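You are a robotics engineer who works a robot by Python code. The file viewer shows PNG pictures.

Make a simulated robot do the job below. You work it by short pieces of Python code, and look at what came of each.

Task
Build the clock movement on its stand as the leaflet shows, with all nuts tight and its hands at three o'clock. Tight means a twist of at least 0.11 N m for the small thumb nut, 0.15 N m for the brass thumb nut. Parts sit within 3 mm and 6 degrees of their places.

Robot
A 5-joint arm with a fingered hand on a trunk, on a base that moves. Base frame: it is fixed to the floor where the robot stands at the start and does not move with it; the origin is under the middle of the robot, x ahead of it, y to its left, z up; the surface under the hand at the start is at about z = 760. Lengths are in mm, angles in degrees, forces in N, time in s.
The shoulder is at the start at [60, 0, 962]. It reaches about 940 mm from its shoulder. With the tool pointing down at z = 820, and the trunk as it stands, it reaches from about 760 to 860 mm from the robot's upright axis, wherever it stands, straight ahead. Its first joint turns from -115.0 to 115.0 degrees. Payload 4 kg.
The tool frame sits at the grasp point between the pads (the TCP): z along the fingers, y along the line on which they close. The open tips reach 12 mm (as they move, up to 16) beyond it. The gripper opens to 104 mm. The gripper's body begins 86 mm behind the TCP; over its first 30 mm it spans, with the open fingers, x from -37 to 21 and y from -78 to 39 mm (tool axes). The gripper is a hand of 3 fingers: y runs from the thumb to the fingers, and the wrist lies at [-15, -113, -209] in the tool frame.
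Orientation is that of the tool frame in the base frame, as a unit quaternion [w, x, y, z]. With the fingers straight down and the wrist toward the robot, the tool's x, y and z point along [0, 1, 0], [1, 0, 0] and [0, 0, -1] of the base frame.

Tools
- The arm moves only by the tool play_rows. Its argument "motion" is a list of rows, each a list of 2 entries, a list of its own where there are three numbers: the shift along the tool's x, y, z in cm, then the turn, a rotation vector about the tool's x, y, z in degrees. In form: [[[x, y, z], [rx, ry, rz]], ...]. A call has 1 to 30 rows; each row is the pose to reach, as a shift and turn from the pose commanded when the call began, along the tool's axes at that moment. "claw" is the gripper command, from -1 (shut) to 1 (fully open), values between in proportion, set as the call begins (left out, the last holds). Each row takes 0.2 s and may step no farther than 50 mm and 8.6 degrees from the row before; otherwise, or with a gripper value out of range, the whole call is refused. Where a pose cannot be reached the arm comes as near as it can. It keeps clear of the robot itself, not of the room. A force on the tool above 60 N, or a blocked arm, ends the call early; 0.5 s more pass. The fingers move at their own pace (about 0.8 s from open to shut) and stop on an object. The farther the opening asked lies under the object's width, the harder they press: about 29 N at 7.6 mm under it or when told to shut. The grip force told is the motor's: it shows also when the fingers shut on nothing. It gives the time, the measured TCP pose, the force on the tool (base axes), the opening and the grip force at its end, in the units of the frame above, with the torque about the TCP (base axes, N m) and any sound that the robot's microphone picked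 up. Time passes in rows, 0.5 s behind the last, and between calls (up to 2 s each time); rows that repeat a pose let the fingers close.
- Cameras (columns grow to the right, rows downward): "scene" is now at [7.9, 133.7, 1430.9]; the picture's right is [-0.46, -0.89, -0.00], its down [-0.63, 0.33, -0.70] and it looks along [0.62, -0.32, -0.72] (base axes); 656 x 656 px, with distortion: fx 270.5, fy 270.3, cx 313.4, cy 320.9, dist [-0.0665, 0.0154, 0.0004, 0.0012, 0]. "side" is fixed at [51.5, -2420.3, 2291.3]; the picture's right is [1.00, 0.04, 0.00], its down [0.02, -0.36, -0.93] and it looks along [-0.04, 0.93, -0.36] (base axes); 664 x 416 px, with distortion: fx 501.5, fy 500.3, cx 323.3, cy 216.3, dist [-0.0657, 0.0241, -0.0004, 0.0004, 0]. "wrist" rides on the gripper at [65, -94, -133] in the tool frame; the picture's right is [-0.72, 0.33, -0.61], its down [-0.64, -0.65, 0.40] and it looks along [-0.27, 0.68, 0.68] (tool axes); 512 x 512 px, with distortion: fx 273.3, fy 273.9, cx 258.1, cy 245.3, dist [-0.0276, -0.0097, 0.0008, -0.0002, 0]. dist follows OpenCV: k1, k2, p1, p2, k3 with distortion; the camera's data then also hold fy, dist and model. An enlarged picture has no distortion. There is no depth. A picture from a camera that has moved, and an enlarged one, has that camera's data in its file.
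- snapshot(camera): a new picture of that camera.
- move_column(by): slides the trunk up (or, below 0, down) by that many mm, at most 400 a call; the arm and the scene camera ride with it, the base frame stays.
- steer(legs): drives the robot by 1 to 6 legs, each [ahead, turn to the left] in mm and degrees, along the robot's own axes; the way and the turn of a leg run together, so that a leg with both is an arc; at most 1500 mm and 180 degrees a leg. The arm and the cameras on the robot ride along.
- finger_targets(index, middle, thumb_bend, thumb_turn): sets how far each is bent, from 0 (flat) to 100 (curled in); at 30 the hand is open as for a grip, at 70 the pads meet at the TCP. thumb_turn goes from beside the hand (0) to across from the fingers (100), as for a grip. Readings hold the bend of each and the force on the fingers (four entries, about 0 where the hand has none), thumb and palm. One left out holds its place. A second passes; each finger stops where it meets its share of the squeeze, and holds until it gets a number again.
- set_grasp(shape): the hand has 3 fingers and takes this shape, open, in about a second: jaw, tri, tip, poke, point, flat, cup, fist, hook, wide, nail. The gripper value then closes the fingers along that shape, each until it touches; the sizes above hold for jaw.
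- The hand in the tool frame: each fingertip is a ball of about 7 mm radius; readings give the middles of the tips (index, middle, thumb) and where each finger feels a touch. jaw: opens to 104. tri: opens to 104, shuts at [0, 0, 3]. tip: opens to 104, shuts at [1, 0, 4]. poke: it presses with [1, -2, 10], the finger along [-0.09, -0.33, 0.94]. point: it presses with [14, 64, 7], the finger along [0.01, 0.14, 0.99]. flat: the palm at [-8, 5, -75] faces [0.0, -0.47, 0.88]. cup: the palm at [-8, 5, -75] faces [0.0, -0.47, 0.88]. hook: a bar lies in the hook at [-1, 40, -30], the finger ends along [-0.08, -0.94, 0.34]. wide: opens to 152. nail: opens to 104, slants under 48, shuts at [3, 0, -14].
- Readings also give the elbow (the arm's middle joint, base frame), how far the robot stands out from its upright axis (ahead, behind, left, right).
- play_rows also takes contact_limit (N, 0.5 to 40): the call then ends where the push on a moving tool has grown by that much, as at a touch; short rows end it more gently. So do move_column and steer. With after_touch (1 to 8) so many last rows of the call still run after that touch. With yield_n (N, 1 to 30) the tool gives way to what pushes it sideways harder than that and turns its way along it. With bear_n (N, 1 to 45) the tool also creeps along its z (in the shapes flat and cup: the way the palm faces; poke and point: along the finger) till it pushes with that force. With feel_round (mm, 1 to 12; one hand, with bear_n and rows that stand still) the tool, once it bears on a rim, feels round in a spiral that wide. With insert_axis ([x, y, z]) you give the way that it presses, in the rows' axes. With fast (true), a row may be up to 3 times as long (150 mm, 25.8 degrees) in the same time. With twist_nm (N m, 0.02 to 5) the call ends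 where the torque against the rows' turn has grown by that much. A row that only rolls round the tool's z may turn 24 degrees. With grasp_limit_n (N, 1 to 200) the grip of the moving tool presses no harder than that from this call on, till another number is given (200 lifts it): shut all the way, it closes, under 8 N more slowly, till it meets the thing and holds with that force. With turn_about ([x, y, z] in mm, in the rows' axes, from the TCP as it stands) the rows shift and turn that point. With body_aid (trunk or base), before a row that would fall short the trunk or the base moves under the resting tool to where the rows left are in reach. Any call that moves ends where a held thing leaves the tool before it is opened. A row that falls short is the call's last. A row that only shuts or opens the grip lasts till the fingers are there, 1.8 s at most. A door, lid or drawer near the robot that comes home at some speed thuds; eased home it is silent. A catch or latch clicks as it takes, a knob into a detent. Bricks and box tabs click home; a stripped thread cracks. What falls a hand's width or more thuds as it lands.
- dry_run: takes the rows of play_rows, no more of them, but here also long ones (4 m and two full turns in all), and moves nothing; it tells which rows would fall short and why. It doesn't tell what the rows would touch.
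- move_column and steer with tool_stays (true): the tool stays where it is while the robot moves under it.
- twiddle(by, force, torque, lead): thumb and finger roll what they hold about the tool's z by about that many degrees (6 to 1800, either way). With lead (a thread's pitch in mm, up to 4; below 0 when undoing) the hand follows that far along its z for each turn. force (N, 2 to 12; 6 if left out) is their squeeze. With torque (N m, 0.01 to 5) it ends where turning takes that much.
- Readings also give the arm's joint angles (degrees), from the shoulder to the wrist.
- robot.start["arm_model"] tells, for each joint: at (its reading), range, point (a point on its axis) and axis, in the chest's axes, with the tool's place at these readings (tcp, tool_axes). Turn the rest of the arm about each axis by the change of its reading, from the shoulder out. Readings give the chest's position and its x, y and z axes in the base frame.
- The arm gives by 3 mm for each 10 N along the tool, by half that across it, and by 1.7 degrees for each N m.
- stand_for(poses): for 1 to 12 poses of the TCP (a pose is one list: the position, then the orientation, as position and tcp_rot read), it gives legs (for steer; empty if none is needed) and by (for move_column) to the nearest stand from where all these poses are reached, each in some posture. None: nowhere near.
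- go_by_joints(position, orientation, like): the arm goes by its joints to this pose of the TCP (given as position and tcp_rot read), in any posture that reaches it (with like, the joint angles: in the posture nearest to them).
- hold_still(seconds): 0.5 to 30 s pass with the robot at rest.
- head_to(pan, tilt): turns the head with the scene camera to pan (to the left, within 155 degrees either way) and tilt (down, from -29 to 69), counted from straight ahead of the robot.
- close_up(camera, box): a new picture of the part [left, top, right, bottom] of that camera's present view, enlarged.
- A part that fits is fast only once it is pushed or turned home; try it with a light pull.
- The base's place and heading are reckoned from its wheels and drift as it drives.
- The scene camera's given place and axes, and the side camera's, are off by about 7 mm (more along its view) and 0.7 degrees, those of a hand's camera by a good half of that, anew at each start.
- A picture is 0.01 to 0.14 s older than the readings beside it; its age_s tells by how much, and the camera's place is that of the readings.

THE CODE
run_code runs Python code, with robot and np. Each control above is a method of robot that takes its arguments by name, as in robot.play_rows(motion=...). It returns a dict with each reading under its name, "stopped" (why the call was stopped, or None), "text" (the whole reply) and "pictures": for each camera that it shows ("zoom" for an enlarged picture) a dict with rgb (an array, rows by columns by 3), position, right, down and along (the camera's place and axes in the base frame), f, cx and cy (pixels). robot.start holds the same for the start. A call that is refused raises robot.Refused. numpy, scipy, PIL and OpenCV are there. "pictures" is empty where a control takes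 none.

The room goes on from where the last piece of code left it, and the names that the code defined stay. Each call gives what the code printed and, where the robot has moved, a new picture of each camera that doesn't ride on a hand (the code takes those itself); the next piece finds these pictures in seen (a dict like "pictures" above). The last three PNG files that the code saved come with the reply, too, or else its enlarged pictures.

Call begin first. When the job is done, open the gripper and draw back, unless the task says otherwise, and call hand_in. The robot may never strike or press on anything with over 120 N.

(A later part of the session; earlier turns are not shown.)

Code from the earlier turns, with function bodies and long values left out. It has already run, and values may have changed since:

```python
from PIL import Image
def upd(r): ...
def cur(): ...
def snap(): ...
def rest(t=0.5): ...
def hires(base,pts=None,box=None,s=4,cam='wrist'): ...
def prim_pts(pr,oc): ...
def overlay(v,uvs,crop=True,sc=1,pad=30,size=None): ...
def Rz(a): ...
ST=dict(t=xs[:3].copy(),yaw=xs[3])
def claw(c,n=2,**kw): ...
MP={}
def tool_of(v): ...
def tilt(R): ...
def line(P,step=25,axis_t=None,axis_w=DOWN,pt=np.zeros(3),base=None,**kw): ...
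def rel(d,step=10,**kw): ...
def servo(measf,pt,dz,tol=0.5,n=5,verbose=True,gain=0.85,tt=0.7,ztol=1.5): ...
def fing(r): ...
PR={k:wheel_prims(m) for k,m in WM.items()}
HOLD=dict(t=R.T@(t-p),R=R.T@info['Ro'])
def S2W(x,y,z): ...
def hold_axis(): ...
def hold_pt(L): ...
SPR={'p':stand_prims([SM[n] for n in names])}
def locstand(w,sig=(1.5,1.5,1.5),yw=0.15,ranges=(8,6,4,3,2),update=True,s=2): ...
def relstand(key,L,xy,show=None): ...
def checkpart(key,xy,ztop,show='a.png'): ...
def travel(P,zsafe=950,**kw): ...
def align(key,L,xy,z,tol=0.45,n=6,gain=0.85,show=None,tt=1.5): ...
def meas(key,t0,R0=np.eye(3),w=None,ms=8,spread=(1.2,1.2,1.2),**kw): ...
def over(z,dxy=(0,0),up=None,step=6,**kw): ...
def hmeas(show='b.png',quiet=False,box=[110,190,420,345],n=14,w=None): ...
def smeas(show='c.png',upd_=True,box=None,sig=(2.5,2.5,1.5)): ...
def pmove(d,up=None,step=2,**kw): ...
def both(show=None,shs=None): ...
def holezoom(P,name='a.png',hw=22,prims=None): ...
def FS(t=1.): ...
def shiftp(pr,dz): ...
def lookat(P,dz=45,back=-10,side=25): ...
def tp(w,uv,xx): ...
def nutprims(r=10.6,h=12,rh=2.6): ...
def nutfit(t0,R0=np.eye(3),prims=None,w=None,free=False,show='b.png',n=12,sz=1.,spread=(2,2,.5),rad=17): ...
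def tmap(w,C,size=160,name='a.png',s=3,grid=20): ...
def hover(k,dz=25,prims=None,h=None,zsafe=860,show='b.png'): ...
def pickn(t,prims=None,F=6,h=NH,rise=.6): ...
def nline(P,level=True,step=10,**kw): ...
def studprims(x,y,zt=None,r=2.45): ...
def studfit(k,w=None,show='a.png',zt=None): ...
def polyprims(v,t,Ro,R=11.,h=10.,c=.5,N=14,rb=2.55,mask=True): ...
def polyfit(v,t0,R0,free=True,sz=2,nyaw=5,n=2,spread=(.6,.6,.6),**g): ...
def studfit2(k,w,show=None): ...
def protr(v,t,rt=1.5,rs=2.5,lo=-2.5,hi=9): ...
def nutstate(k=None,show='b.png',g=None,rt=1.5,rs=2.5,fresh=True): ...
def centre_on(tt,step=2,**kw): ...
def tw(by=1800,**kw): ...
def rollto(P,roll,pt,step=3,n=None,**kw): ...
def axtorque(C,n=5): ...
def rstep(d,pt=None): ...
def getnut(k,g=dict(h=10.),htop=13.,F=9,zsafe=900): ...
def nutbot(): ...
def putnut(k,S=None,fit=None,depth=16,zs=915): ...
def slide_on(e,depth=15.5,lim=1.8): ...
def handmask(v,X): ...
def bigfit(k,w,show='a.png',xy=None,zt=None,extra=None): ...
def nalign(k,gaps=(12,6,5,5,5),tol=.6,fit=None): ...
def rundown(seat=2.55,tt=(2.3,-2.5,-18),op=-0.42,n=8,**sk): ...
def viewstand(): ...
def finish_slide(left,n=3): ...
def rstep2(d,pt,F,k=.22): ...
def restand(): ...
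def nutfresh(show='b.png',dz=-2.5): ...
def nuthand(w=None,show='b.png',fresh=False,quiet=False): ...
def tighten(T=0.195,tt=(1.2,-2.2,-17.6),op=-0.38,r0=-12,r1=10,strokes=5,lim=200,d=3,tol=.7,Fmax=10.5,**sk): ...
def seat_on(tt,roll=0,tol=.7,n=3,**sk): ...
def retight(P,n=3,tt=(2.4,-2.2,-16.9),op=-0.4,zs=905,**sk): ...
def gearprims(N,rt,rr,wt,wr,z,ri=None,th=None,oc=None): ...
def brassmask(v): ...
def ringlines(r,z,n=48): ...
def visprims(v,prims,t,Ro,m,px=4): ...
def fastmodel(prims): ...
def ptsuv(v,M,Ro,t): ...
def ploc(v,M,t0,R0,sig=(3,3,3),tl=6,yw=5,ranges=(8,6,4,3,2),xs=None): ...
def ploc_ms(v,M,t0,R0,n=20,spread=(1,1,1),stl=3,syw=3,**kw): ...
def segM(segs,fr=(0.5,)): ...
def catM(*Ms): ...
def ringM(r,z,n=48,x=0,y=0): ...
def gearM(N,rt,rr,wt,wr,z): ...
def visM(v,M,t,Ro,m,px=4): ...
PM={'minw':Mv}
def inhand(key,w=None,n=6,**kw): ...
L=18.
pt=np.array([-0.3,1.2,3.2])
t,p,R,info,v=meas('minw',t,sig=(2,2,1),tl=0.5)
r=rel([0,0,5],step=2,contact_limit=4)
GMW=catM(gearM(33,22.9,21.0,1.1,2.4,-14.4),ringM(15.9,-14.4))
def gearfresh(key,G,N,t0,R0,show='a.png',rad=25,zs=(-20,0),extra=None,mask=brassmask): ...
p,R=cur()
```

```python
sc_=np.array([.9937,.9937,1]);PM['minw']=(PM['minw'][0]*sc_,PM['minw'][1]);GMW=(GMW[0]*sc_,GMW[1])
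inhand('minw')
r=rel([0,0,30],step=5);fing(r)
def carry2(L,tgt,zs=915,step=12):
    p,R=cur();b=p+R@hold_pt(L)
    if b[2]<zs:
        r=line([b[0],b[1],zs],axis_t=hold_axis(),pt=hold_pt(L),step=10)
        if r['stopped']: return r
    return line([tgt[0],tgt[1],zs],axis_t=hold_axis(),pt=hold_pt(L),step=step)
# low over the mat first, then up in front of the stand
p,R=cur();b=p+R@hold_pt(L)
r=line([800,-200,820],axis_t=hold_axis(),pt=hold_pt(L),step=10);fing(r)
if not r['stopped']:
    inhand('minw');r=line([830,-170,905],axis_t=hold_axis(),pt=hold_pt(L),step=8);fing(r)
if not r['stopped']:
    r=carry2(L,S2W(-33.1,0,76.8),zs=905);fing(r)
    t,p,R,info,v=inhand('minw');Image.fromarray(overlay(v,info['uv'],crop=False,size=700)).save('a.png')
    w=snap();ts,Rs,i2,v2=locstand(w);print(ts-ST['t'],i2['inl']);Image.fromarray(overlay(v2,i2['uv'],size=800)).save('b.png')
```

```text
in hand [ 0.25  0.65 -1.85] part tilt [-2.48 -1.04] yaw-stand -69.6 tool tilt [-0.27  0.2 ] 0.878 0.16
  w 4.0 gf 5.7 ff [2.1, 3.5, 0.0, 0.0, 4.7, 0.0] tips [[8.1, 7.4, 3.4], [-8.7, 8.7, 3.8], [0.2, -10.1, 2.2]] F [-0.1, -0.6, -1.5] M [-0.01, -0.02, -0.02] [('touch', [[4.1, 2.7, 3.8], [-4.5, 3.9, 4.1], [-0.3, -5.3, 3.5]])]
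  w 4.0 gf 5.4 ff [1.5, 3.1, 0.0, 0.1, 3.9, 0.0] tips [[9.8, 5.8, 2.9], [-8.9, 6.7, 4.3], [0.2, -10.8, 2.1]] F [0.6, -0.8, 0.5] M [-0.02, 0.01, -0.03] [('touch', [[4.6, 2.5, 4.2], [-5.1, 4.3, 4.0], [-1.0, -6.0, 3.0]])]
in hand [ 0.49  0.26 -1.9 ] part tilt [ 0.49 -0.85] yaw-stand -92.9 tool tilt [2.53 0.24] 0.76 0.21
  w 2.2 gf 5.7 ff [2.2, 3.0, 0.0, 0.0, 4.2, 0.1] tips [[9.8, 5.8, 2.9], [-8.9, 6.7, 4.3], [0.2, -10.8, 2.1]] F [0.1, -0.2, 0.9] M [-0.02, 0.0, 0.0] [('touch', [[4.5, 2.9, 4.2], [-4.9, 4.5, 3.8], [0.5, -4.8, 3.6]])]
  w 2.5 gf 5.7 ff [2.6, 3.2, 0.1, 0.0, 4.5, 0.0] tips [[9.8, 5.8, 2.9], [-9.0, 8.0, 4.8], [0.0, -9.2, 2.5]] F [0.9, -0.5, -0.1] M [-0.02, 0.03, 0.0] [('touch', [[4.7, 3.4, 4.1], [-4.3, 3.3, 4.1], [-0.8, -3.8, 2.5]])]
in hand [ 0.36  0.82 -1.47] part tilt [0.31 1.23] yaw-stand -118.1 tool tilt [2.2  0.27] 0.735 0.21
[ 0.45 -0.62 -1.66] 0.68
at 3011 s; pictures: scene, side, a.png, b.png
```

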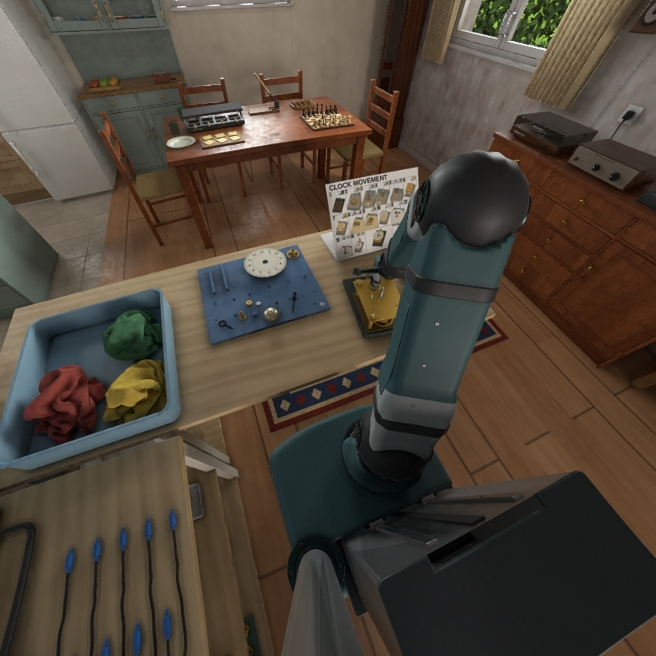

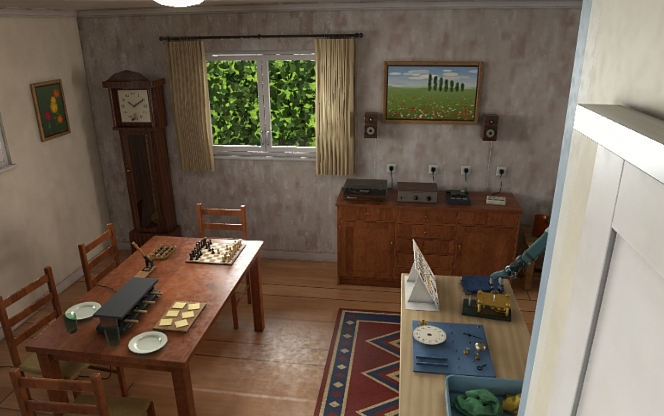

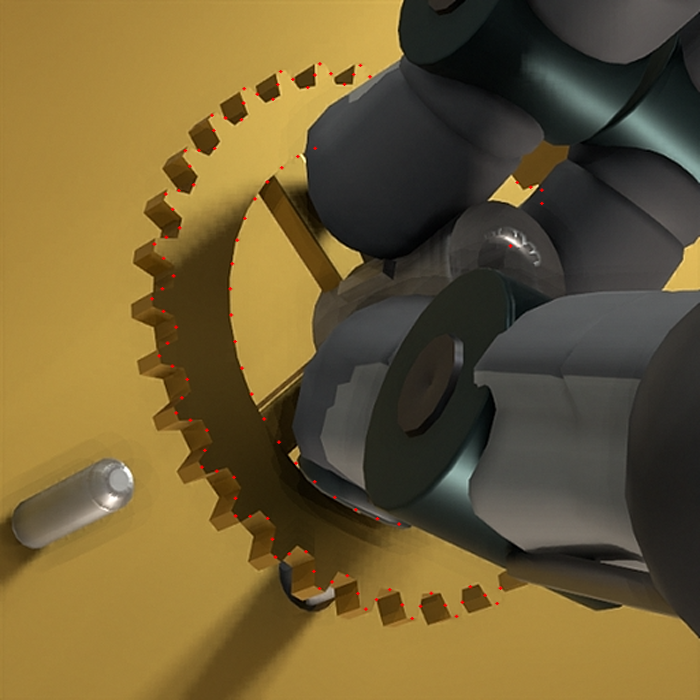

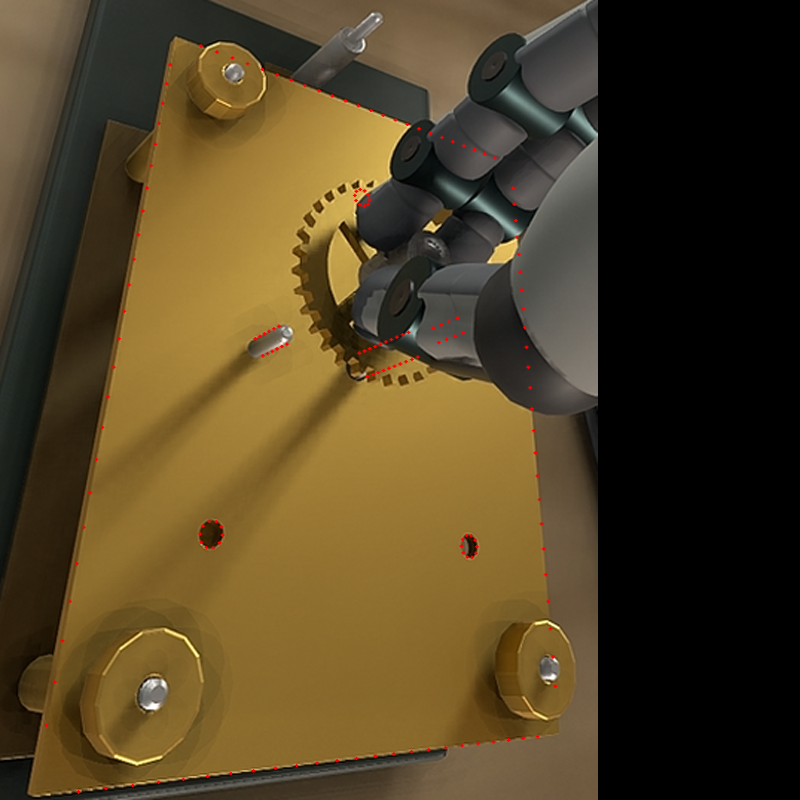

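```python
XY=(-33.1,0)
p,R=cur();r=line(S2W(*XY,76.8+14),axis_t=hold_axis(),pt=hold_pt(L),step=6,contact_limit=3)
e,Rs,Ro=align('minw',L,XY,76.8+4,tol=0.45,show='a.png')
```

```text
in hand [ 0.38  0.75 -1.57] part tilt [-0.15 -0.2 ] yaw-stand -116.5 tool tilt [ 1.77 -1.08] 0.695 0.2
  bottom rel. target [ 2.13  0.71 93.75] stand off [ 1.1   0.01 -0.55] 0.65 0.12
in hand [ 0.41  0.73 -1.61] part tilt [-0.08 -0.16] yaw-stand -116.4 tool tilt [ 1.89 -0.96] 0.646 0.24
  bottom rel. target [ 0.49  0.9  80.21] stand off [-0.47 -1.17 -1.16] 0.59 0.21
in hand [ 0.4   0.74 -1.6 ] part tilt [-0.04 -0.23] yaw-stand -116.3 tool tilt [ 1.88 -1.03] 0.648 0.24
  bottom rel. target [ 0.15 -0.22 79.78] stand off [-0.03 -0.52 -0.78] 0.61 0.13
at 3014 s; pictures: scene, side, a.png
```

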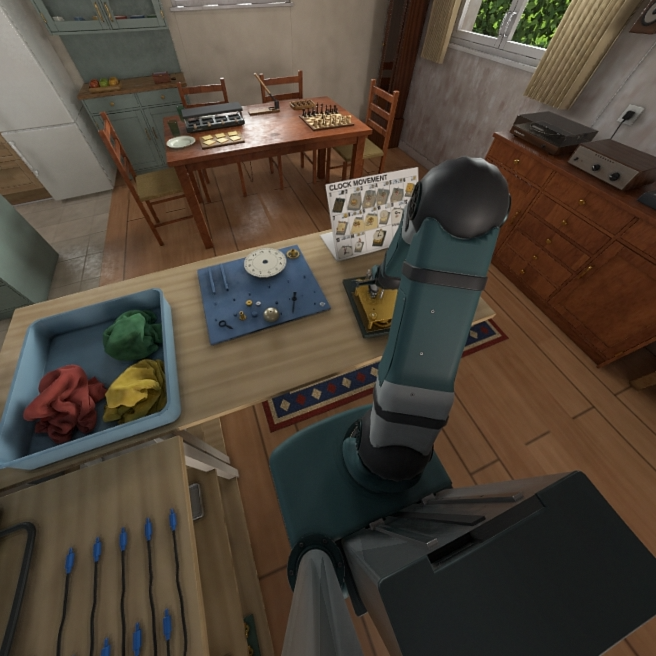

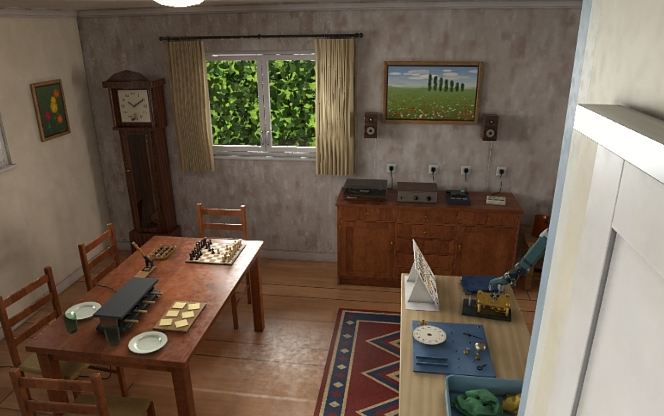

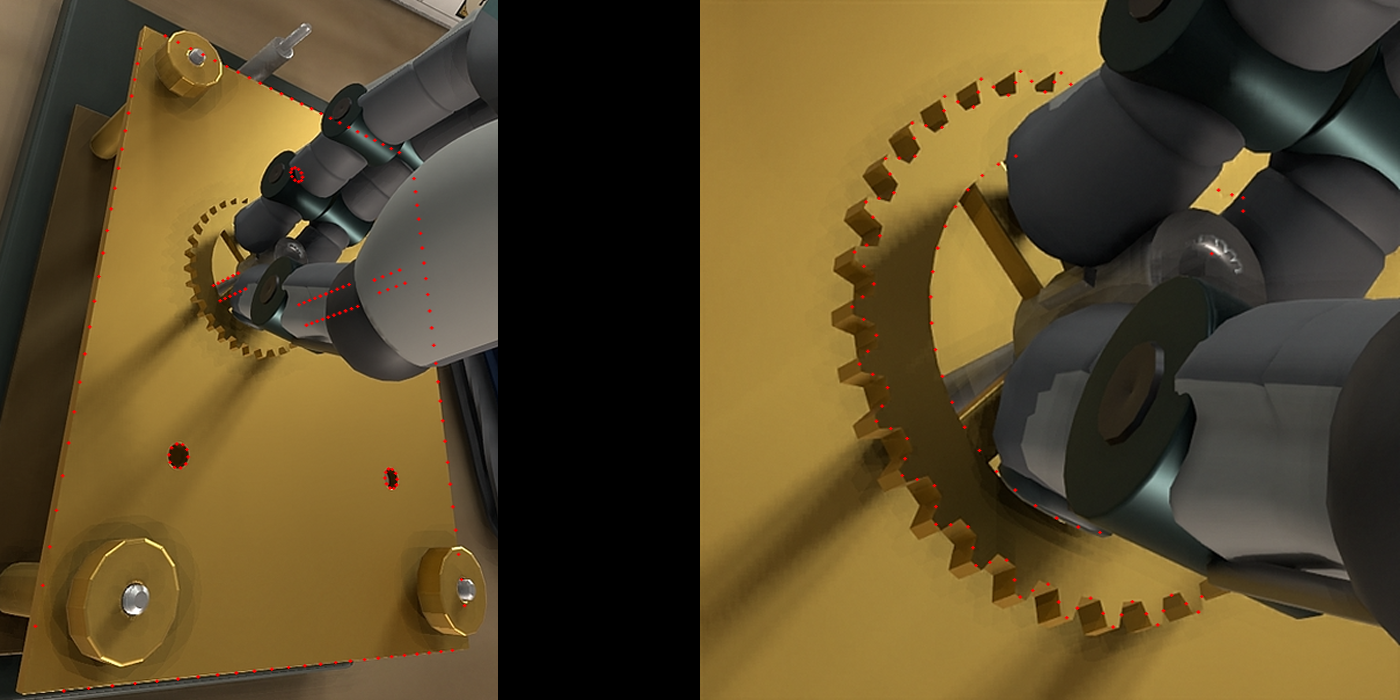

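```python
r=rel([0,0,-8],step=1,contact_limit=1.8);fing(r)
e,Rs,Ro=relstand('minw',L,XY,'a.png')
if not r['stopped'] and e[2]<74:
    r=rel(Rs@[-e[0]*.5,-e[1]*.5,-(e[2]-60.8)],step=1,contact_limit=1.8);fing(r)
    e,Rs,Ro=relstand('minw',L,XY,'a.png')
```

```text
w 2.5 gf 5.7 ff [2.6, 3.2, 0.0, 0.0, 4.5, 0.1] tips [[9.8, 5.8, 2.9], [-9.0, 8.0, 4.8], [0.0, -9.2, 2.5]] F [-0.3, 0.0, -0.3] M [0.0, 0.0, -0.04] [('touch', [[4.7, 2.9, 4.6], [-4.6, 3.5, 4.3], [-0.7, -4.2, 2.7]])]
in hand [ 0.37  0.77 -1.54] part tilt [-0.03  0.  ] yaw-stand -116.4 tool tilt [ 1.9  -0.96] 0.654 0.19
  bottom rel. target [-0.45 -0.33 73.67] stand off [ 0.35 -0.57 -1.85] 0.56 0.17
  w 2.5 gf 5.8 ff [2.7, 4.3, 0.1, 0.1, 5.5, 0.0] tips [[9.8, 5.8, 2.9], [-8.2, 6.5, 3.9], [1.1, -11.2, 3.0]] F [0.4, 1.0, 0.0] M [-0.04, -0.02, -0.01] [('touch', [[4.5, 2.8, 4.0], [-5.5, 4.2, 4.1], [1.0, -5.1, 3.8]])]
in hand [ 0.77  0.25 -1.62] part tilt [-0.03 -0.33] yaw-stand -117.8 tool tilt [ 1.87 -1.01] 0.669 0.24
  bottom rel. target [-0.29 -0.83 60.61] stand off [-0.48 -1.25 -1.36] 0.53 0.11
at 3019 s; pictures: scene, side, a.png
```

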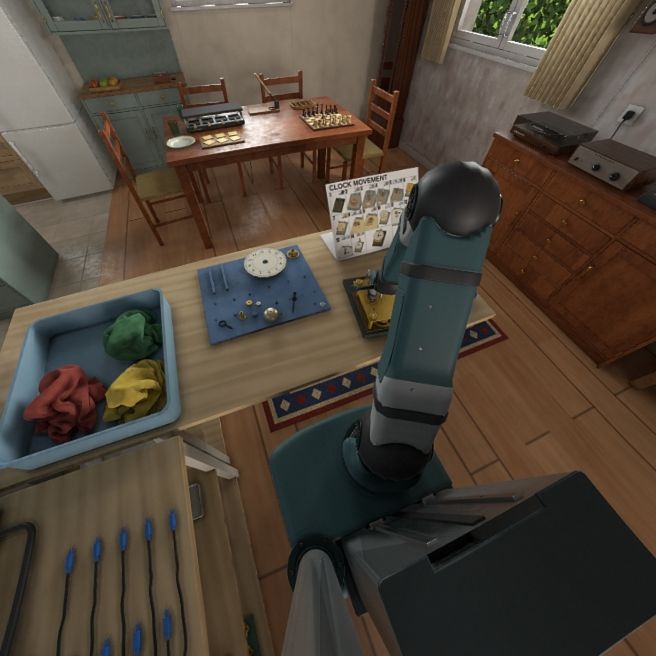

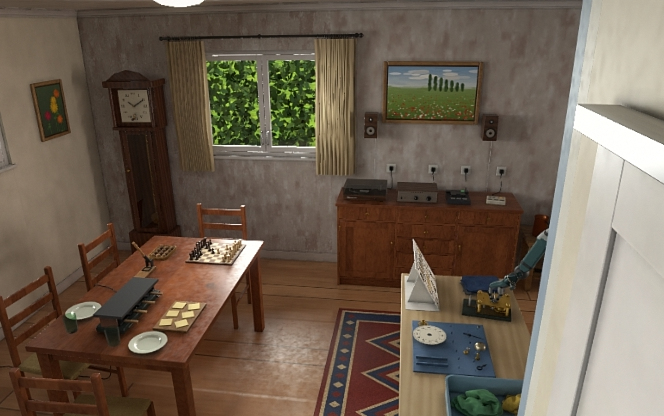

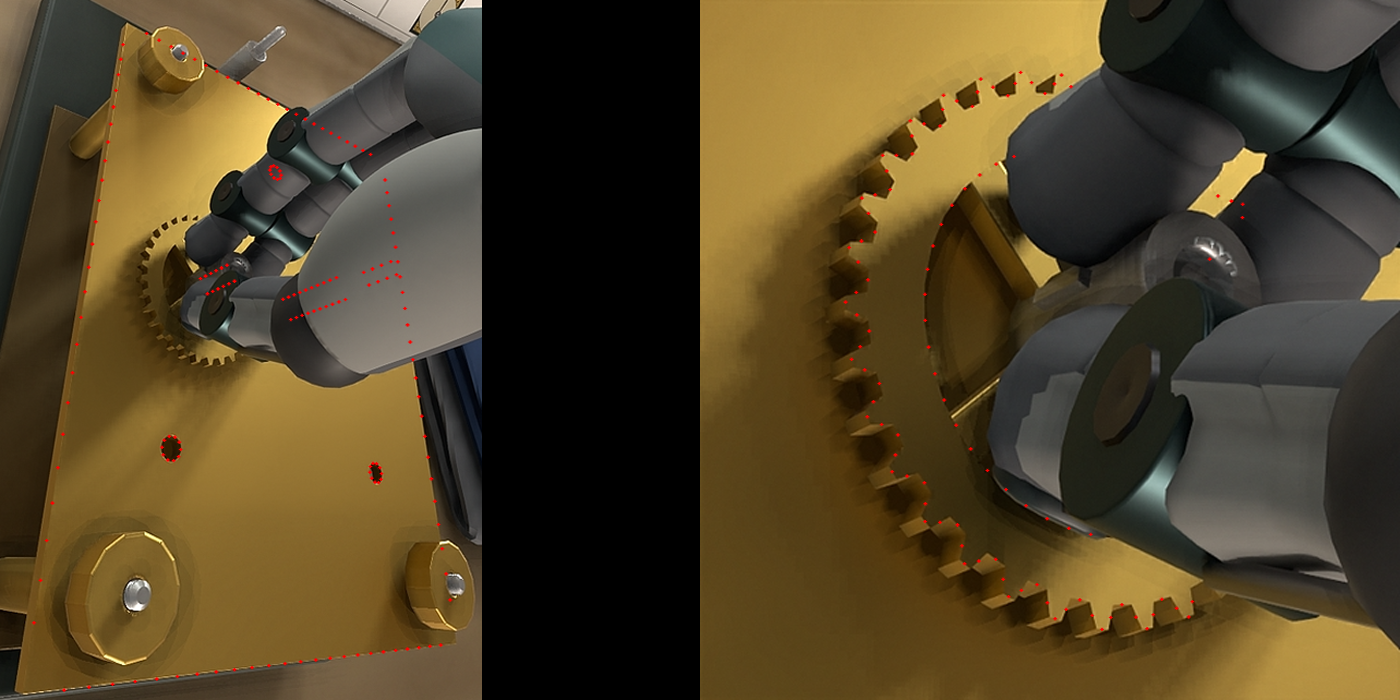

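```python
r=rel([0,0,-2.5],step=0.6,contact_limit=1.5);fing(r)
r=claw(-0.66,4);fing(r)
r=rel([0,0,14],step=3,contact_limit=3);r=rel([0,0,40],step=8,contact_limit=4)
p,R=cur();line(p+R@[0,-15,0],step=8)
checkpart('minw',XY,78)
```

```text
STOP: stopped in row 2: the force on the tool changed by as much as was asked; the commanded pose now lies on the row's line, as far along as the tool got
  w 2.5 gf 6.2 ff [2.8, 4.6, 0.1, 0.1, 5.7, 0.0] tips [[9.8, 5.8, 2.9], [-8.2, 6.5, 3.9], [1.1, -11.2, 3.0]] F [0.0, 0.1, 0.9] M [0.03, -0.02, 0.01] [('touch', [[4.5, 3.2, 4.0], [-5.3, 4.1, 4.2], [0.9, -6.3, 3.2]])]
  w 19.4 gf 0.0 ff [0.0, 0.1, 0.1, 0.1, 0.1, 0.0] tips [[9.9, 16.1, 3.8], [-9.3, 16.3, 4.5], [-0.2, -17.5, 3.2]] F [-0.6, 0.2, 0.3] M [0.01, 0.02, -0.03] []
minw top rel. [-0.91 -1.11  1.4 ] tilt [ 0.12 -0.23] 0.85 stand [ 0.57 -1.14 -1.16] 0.61
at 3026 s; pictures: scene, side, a.png
```

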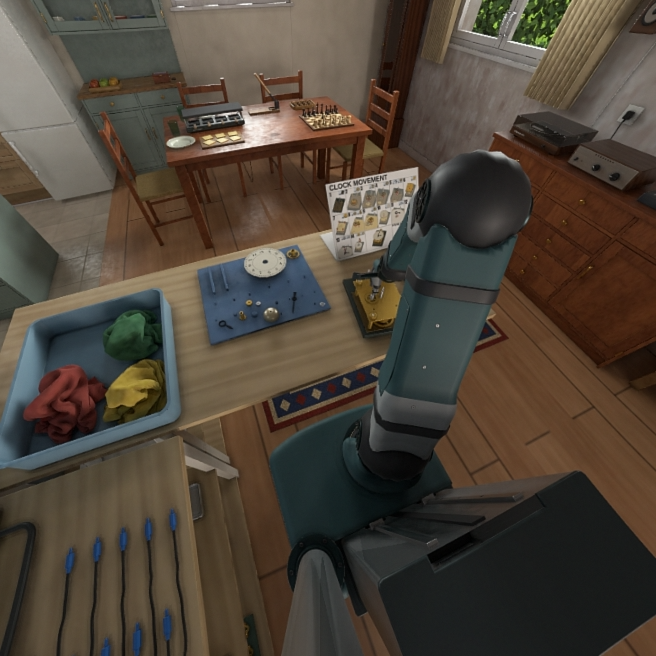

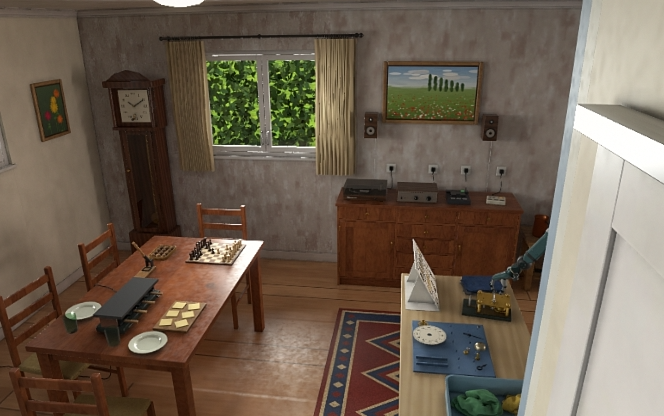

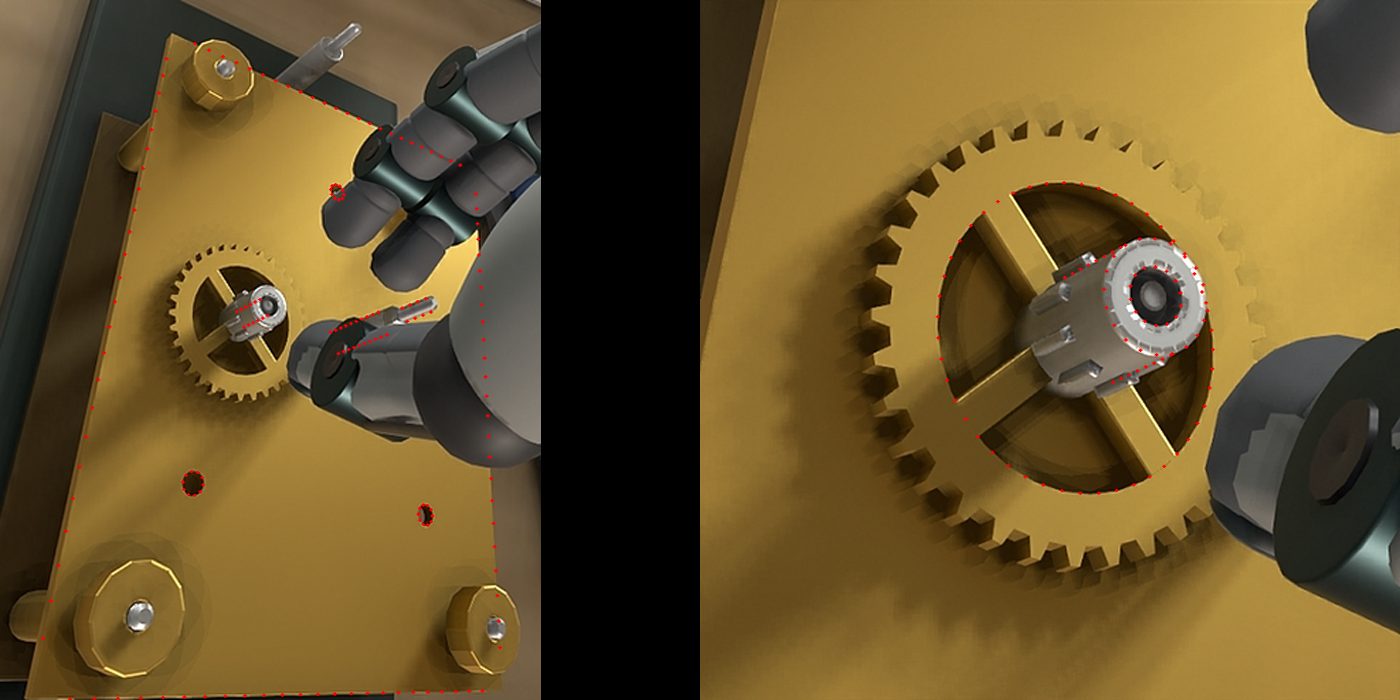

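```python
SPR['p']=[q for q in SPR['p'] if not (q[0]=='cyl' and q[1]==-33.1)]
travel(MP['cannon']+[0,0,40],zsafe=925);r=claw(-0.6,3)
t,p,R,info,v=meas('cannon',MP['cannon'],sig=(4,4,1),ms=20,spread=(2,2,.5));print(t,info['score']);MP['cannon']=t
Image.fromarray(overlay(v,info['uv'],crop=False,size=700)).save('b.png')
res=[]
for N in (15,16,17,18):
    G=gearM(N,11.8,9.9,1.1,2.4,-26.5)
    for y in np.arange(0,360/N,3.):
        b=ploc(v,G,t,Rz(y),sig=(.3,.3,.3),tl=.05,yw=3);res.append((b[2]['score'],N,y)+b)
res.sort(key=lambda a:-a[0]);print([(a[0],a[1],a[2]) for a in res[:5]])
Image.fromarray(overlay(v,res[0][5]['uv'],crop=False,size=700)).save('c.png')
line(t+[0,0,10],pt=pt,step=6,contact_limit=3)
t,p,R,info,v=servo(lambda:meas('cannon',MP['cannon'],sig=(3,3,1)),pt,10,tol=0.7);MP['cannon']=t
r=rel([0,0,(t[2]-7)-(p+R@pt)[2]],step=2,contact_limit=1.5);fing(r)
t,p,R,info,v=servo(lambda:meas('cannon',MP['cannon'],sig=(2,2,1)),pt,-8,tol=0.6,n=3,tt=2);MP['cannon']=t;print(R.T@(t-p))
Image.fromarray(overlay(v,info['uv'],crop=False,size=700)).save('a.png')
```

```text
[ 825.54 -445.05  799.83] 0.74
[(0.789, 16, np.float64(9.0)), (0.788, 16, np.float64(3.0)), (0.788, 16, np.float64(12.0)), (0.787, 16, np.float64(6.0)), (0.36, 17, np.float64(6.0))]
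 err [ 0.28  1.52 -0.32] tilt [-0.29  0.07] 0.54
 err [-0.21  0.64  0.2 ] tilt [-0.21  0.02] 0.57
  w 20.6 gf 0.1 ff [0.1, 0.1, 0.0, 0.1, 0.0, 0.0] tips [[9.3, 15.8, 3.9], [-8.2, 17.6, 3.6], [0.2, -18.5, 3.6]] F [0.6, -0.3, -1.2] M [0.0, 0.0, 0.02] []
 err [ 0.38  0.59 -1.08] tilt [-0.22 -0.01] 0.61
 err [ 0.67 -1.78 -1.54] tilt [-0.2  -0.05] 0.23
 err [-0.96  0.2   0.27] tilt [-0.2  -0.01] 0.62
[-0.78  2.03 -5.07]
at 3037 s; pictures: scene, side, b.png, c.png, a.png
```

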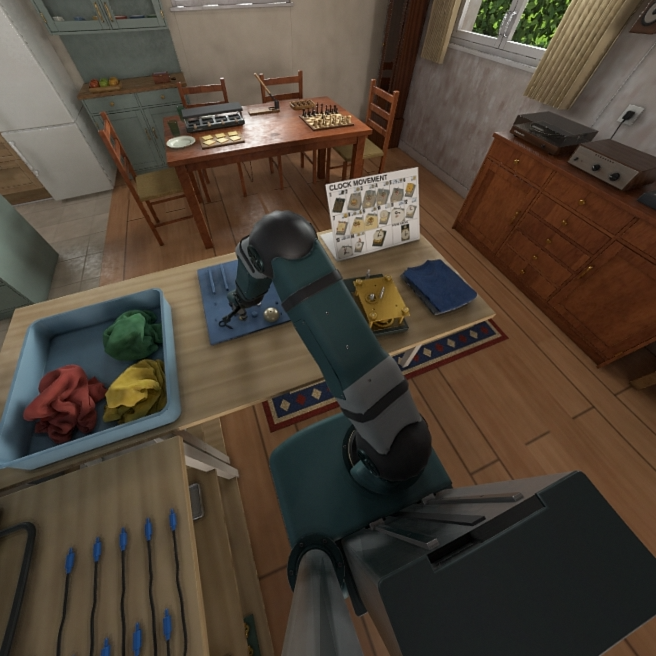

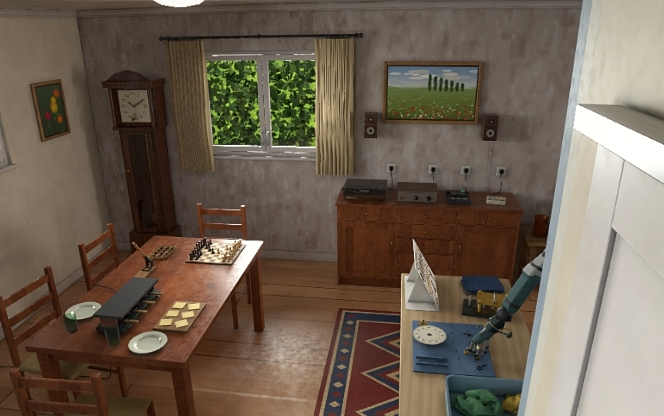

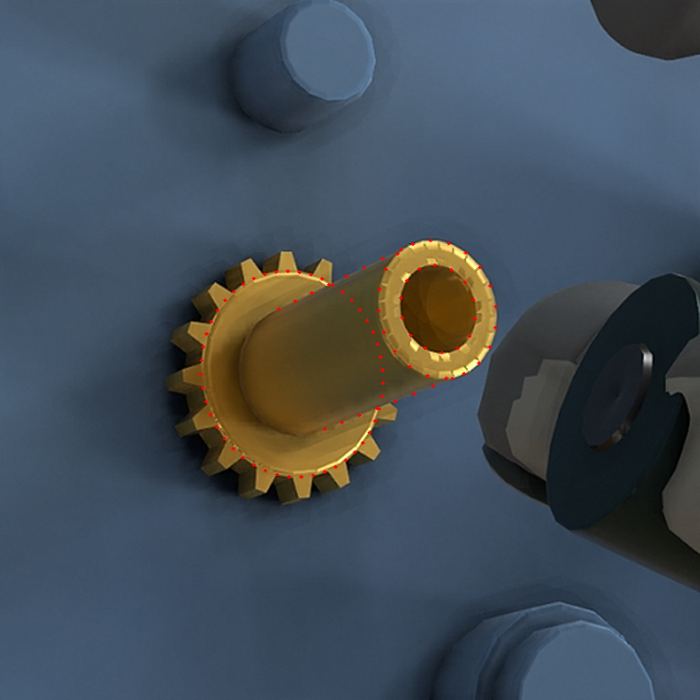

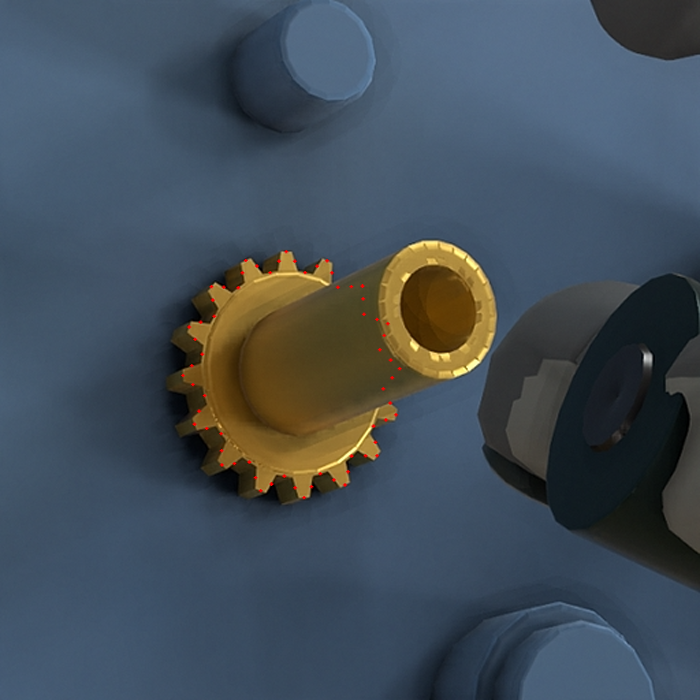

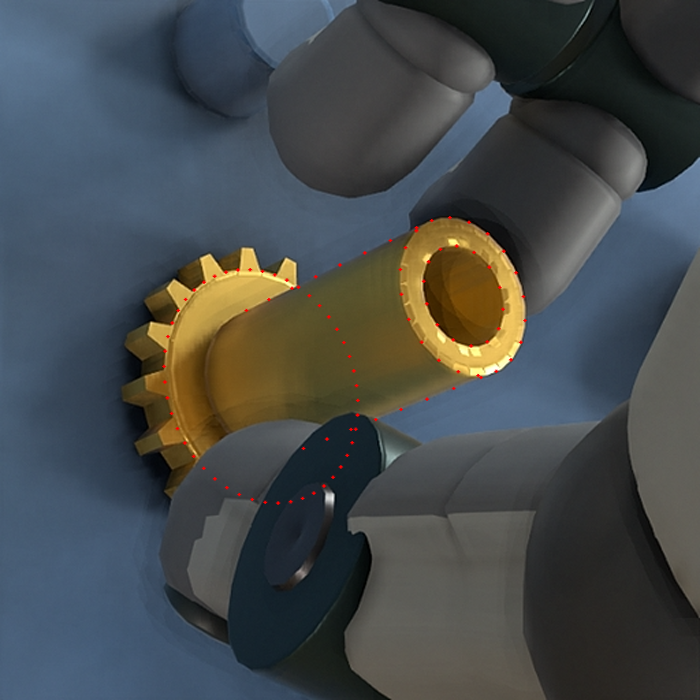

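```python
HOLD.update(t=R.T@(t-p),R=R.T@info['Ro']);GC=gearM(16,11.8,9.9,1.1,2.4,-26.5)
r=claw(-1,6,grasp_limit_n=4);fing(r)
r=claw(-1,4,grasp_limit_n=8);fing(r)
r=rel([0,0,5],step=2,contact_limit=4);fing(r);fing(rest(2))
HOLD['t']=np.array([-.2,.8,-5.])
t,p,R,info,v=inhand('cannon',ms=20);Image.fromarray(overlay(v,info['uv'],crop=False,size=700)).save('a.png')
```

```text
w 2.8 gf 3.4 ff [1.8, 2.8, 0.0, 0.1, 3.3, 0.0] tips [[8.4, 7.1, 4.4], [-8.2, 6.1, 4.1], [1.0, -12.5, 2.6]] F [0.4, 0.8, 0.3] M [0.01, -0.01, 0.01] [('touch', [[4.9, 3.8, 3.9], [-3.6, 3.1, 3.5], [0.1, -5.7, 2.5]])]
  w 3.3 gf 5.5 ff [2.6, 3.2, 0.0, 0.0, 5.4, 0.0] tips [[9.1, 6.6, 3.8], [-8.6, 5.9, 3.8], [1.3, -10.7, 3.5]] F [0.1, -0.3, -0.1] M [0.0, 0.01, 0.01] [('touch', [[5.6, 3.3, 4.2], [-5.7, 1.6, 3.8], [1.3, -4.7, 3.4]])]
  w 3.3 gf 5.2 ff [2.7, 3.1, 0.1, 0.0, 5.3, 0.1] tips [[9.1, 6.6, 3.8], [-8.6, 5.9, 3.8], [0.9, -11.0, 2.0]] F [0.3, 0.7, 1.1] M [-0.04, 0.01, 0.0] [('touch', [[6.2, 2.8, 4.0], [-5.1, 2.3, 3.6], [1.6, -5.4, 2.6]])]
  w 3.3 gf 5.5 ff [3.8, 3.5, 0.1, 0.0, 5.6, 0.0] tips [[9.1, 6.6, 3.8], [-8.6, 5.9, 3.8], [1.1, -10.9, 2.8]] F [-0.3, 0.0, 0.2] M [-0.01, -0.03, -0.02] [('touch', [[4.9, 2.7, 4.3], [-5.7, 1.5, 3.4], [-0.1, -6.2, 3.3]])]
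in hand [ 1.36 -0.15 -5.98] part tilt [-3.99  0.79] yaw-stand -82.5 tool tilt [-0.29  0.08] 0.49 0.26
at 3043 s; pictures: scene, side, a.png
```

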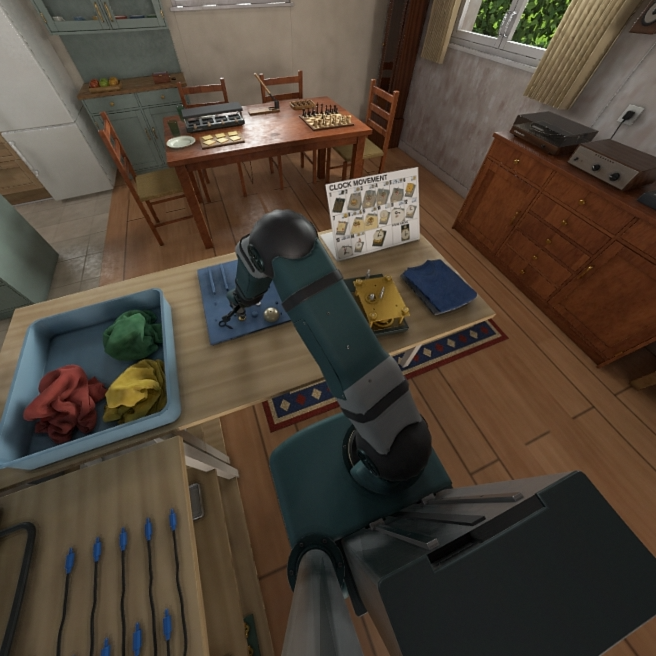

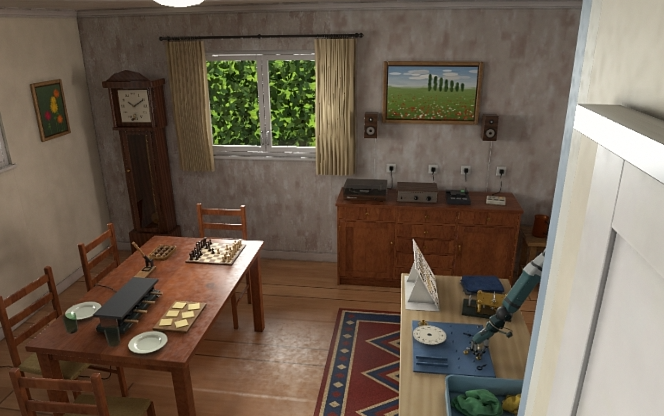

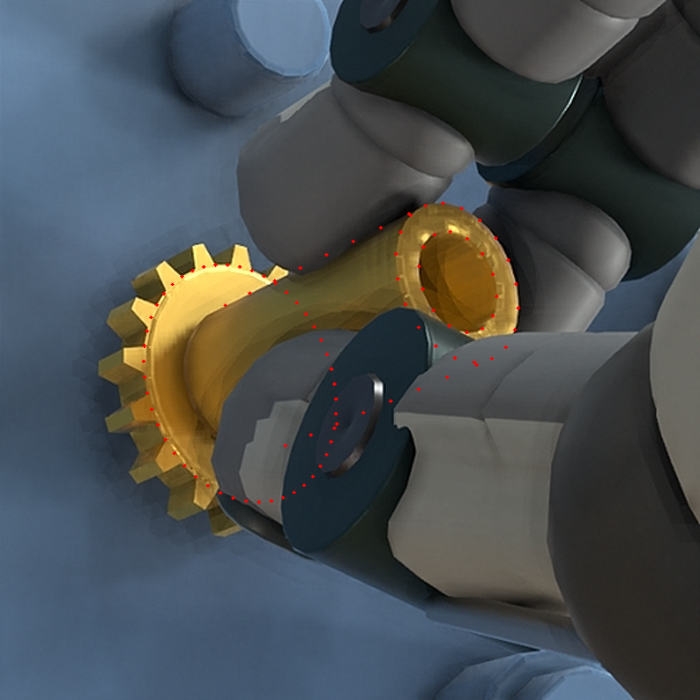

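```python
def primsM(prims,v,t,Ro):
    oc=Ro.T@(v['position']-t);P,T=zip(*[prim_pts(q,oc) for q in prims]);return np.vstack(P),np.vstack(T)
def fitfresh(key,prims,G,N,t0,R0,show='a.png',rad=14,zs=(-32,0),mask=brassmask,ns=4,hide=None):
    w=snap();p,R=tool_of(w);v=hires(w,[t0+[a,b,c] for a in(-rad,rad) for b in(-rad,rad) for c in zs],s=6);bm=mask(v);best=[]
    def MM(t,Ro,px):
        M=catM(G,primsM(prims,v,t,Ro)) if G is not None else primsM(prims,v,t,Ro)
        if hide:
            oc=Ro.T@(v['position']-t);d=oc-M[0];s=np.clip(-(M[0][:,:2]*d[:,:2]).sum(1)/(d[:,:2]**2).sum(1),0,1);c=M[0]+d*s[:,None]
            k=~((np.hypot(c[:,0],c[:,1])<hide-.3)&(M[0][:,2]<-3)&(np.hypot(*M[0][:,:2].T)>hide+.5)&(c[:,2]<3));M=(M[0][k],M[1][k])
        return visM(v,M,t,Ro,bm,px)
    for y in np.arange(0,360/N,3.):
        Ry=R0@Rz(y);best+=ploc_ms(v,MM(t0,Ry,5),t0,Ry,n=ns,spread=(.6,.6,.6),stl=1.5,syw=.7)[:1]
    t,Ro,info=max(best,key=lambda a:a[2]['score']);M=MM(t,Ro,2)
    t,Ro,info=ploc_ms(v,M,t,Ro,n=10,spread=(.4,.4,.4),stl=1.5,syw=.5)[0];PM[key]=M
    HOLD.update(t=R.T@(t-p),R=R.T@Ro);print(key,HOLD['t'],'tilt',tilt(Ro),info['score'],len(M[0]))
    if show: Image.fromarray(overlay(v,info['uv'],size=700)).save(show)
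fitfresh('cannon',PR['cannon'],GC,16,t,info['Ro'],hide=6.1,show='b.png')
L=31.
r=rel([0,0,30],step=5);fing(r)
r=line([830,-200,820],axis_t=hold_axis(),pt=hold_pt(L),step=10);fing(r)
if not r['stopped']:
    inhand('cannon');r=line([850,-160,912],axis_t=hold_axis(),pt=hold_pt(L),step=8);fing(r)
if not r['stopped']:
    r=carry2(L,S2W(0,0,109),zs=912);fing(r)
    e,Rs,Ro=relstand('cannon',L,(0,0),'a.png')
```

```text
cannon [ 1.36 -0.2  -6.04] tilt [-4.01  0.77] 0.846 92
  w 3.3 gf 5.6 ff [3.8, 3.5, 0.1, 0.0, 5.7, 0.1] tips [[9.1, 6.6, 3.8], [-8.6, 5.9, 3.8], [1.1, -10.9, 2.8]] F [-0.9, 1.0, 0.0] M [0.02, -0.02, 0.0] [('touch', [[5.1, 3.2, 3.8], [-5.1, 2.8, 4.4], [0.3, -6.3, 3.1]])]
  w 2.6 gf 5.9 ff [3.3, 3.9, 0.0, 0.0, 5.1, 0.1] tips [[9.1, 6.6, 3.8], [-8.6, 5.9, 3.8], [1.1, -12.1, 2.8]] F [-1.4, 0.0, -0.5] M [0.0, 0.0, 0.04] [('touch', [[4.5, 2.8, 3.6], [-5.4, 1.6, 4.5], [-0.5, -6.5, 3.4]])]
in hand [ 1.85 -0.19 -5.7 ] part tilt [-0.15 -1.81] yaw-stand -105.4 tool tilt [ 3.49 -1.91] 0.681 0.33
  w 2.6 gf 5.8 ff [3.1, 3.9, 0.0, 0.1, 5.2, 0.0] tips [[9.1, 6.6, 3.8], [-8.6, 5.9, 3.8], [1.1, -12.1, 2.8]] F [-0.6, -0.4, -0.7] M [0.0, -0.02, -0.02] [('touch', [[4.1, 2.7, 4.4], [-5.2, 2.2, 3.2], [0.2, -5.9, 3.5]])]
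  w 2.7 gf 5.7 ff [3.1, 3.8, 0.1, 0.0, 5.2, 0.1] tips [[9.1, 6.6, 3.8], [-8.6, 5.9, 3.8], [1.1, -12.1, 2.8]] F [0.2, 0.2, -0.9] M [-0.01, -0.01, 0.02] [('touch', [[4.7, 3.1, 3.5], [-5.1, 1.3, 4.3], [0.1, -6.3, 2.8]])]
in hand [ 1.93 -0.14 -5.78] part tilt [-0.19  0.28] yaw-stand -134.8 tool tilt [ 3.13 -1.71] 0.702 0.26
  bottom rel. target [  1.3    1.5  127.29] stand off [ 0.36 -0.34 -0.49] 0.82 0.19
at 3058 s; pictures: scene, side, b.png, a.png
```

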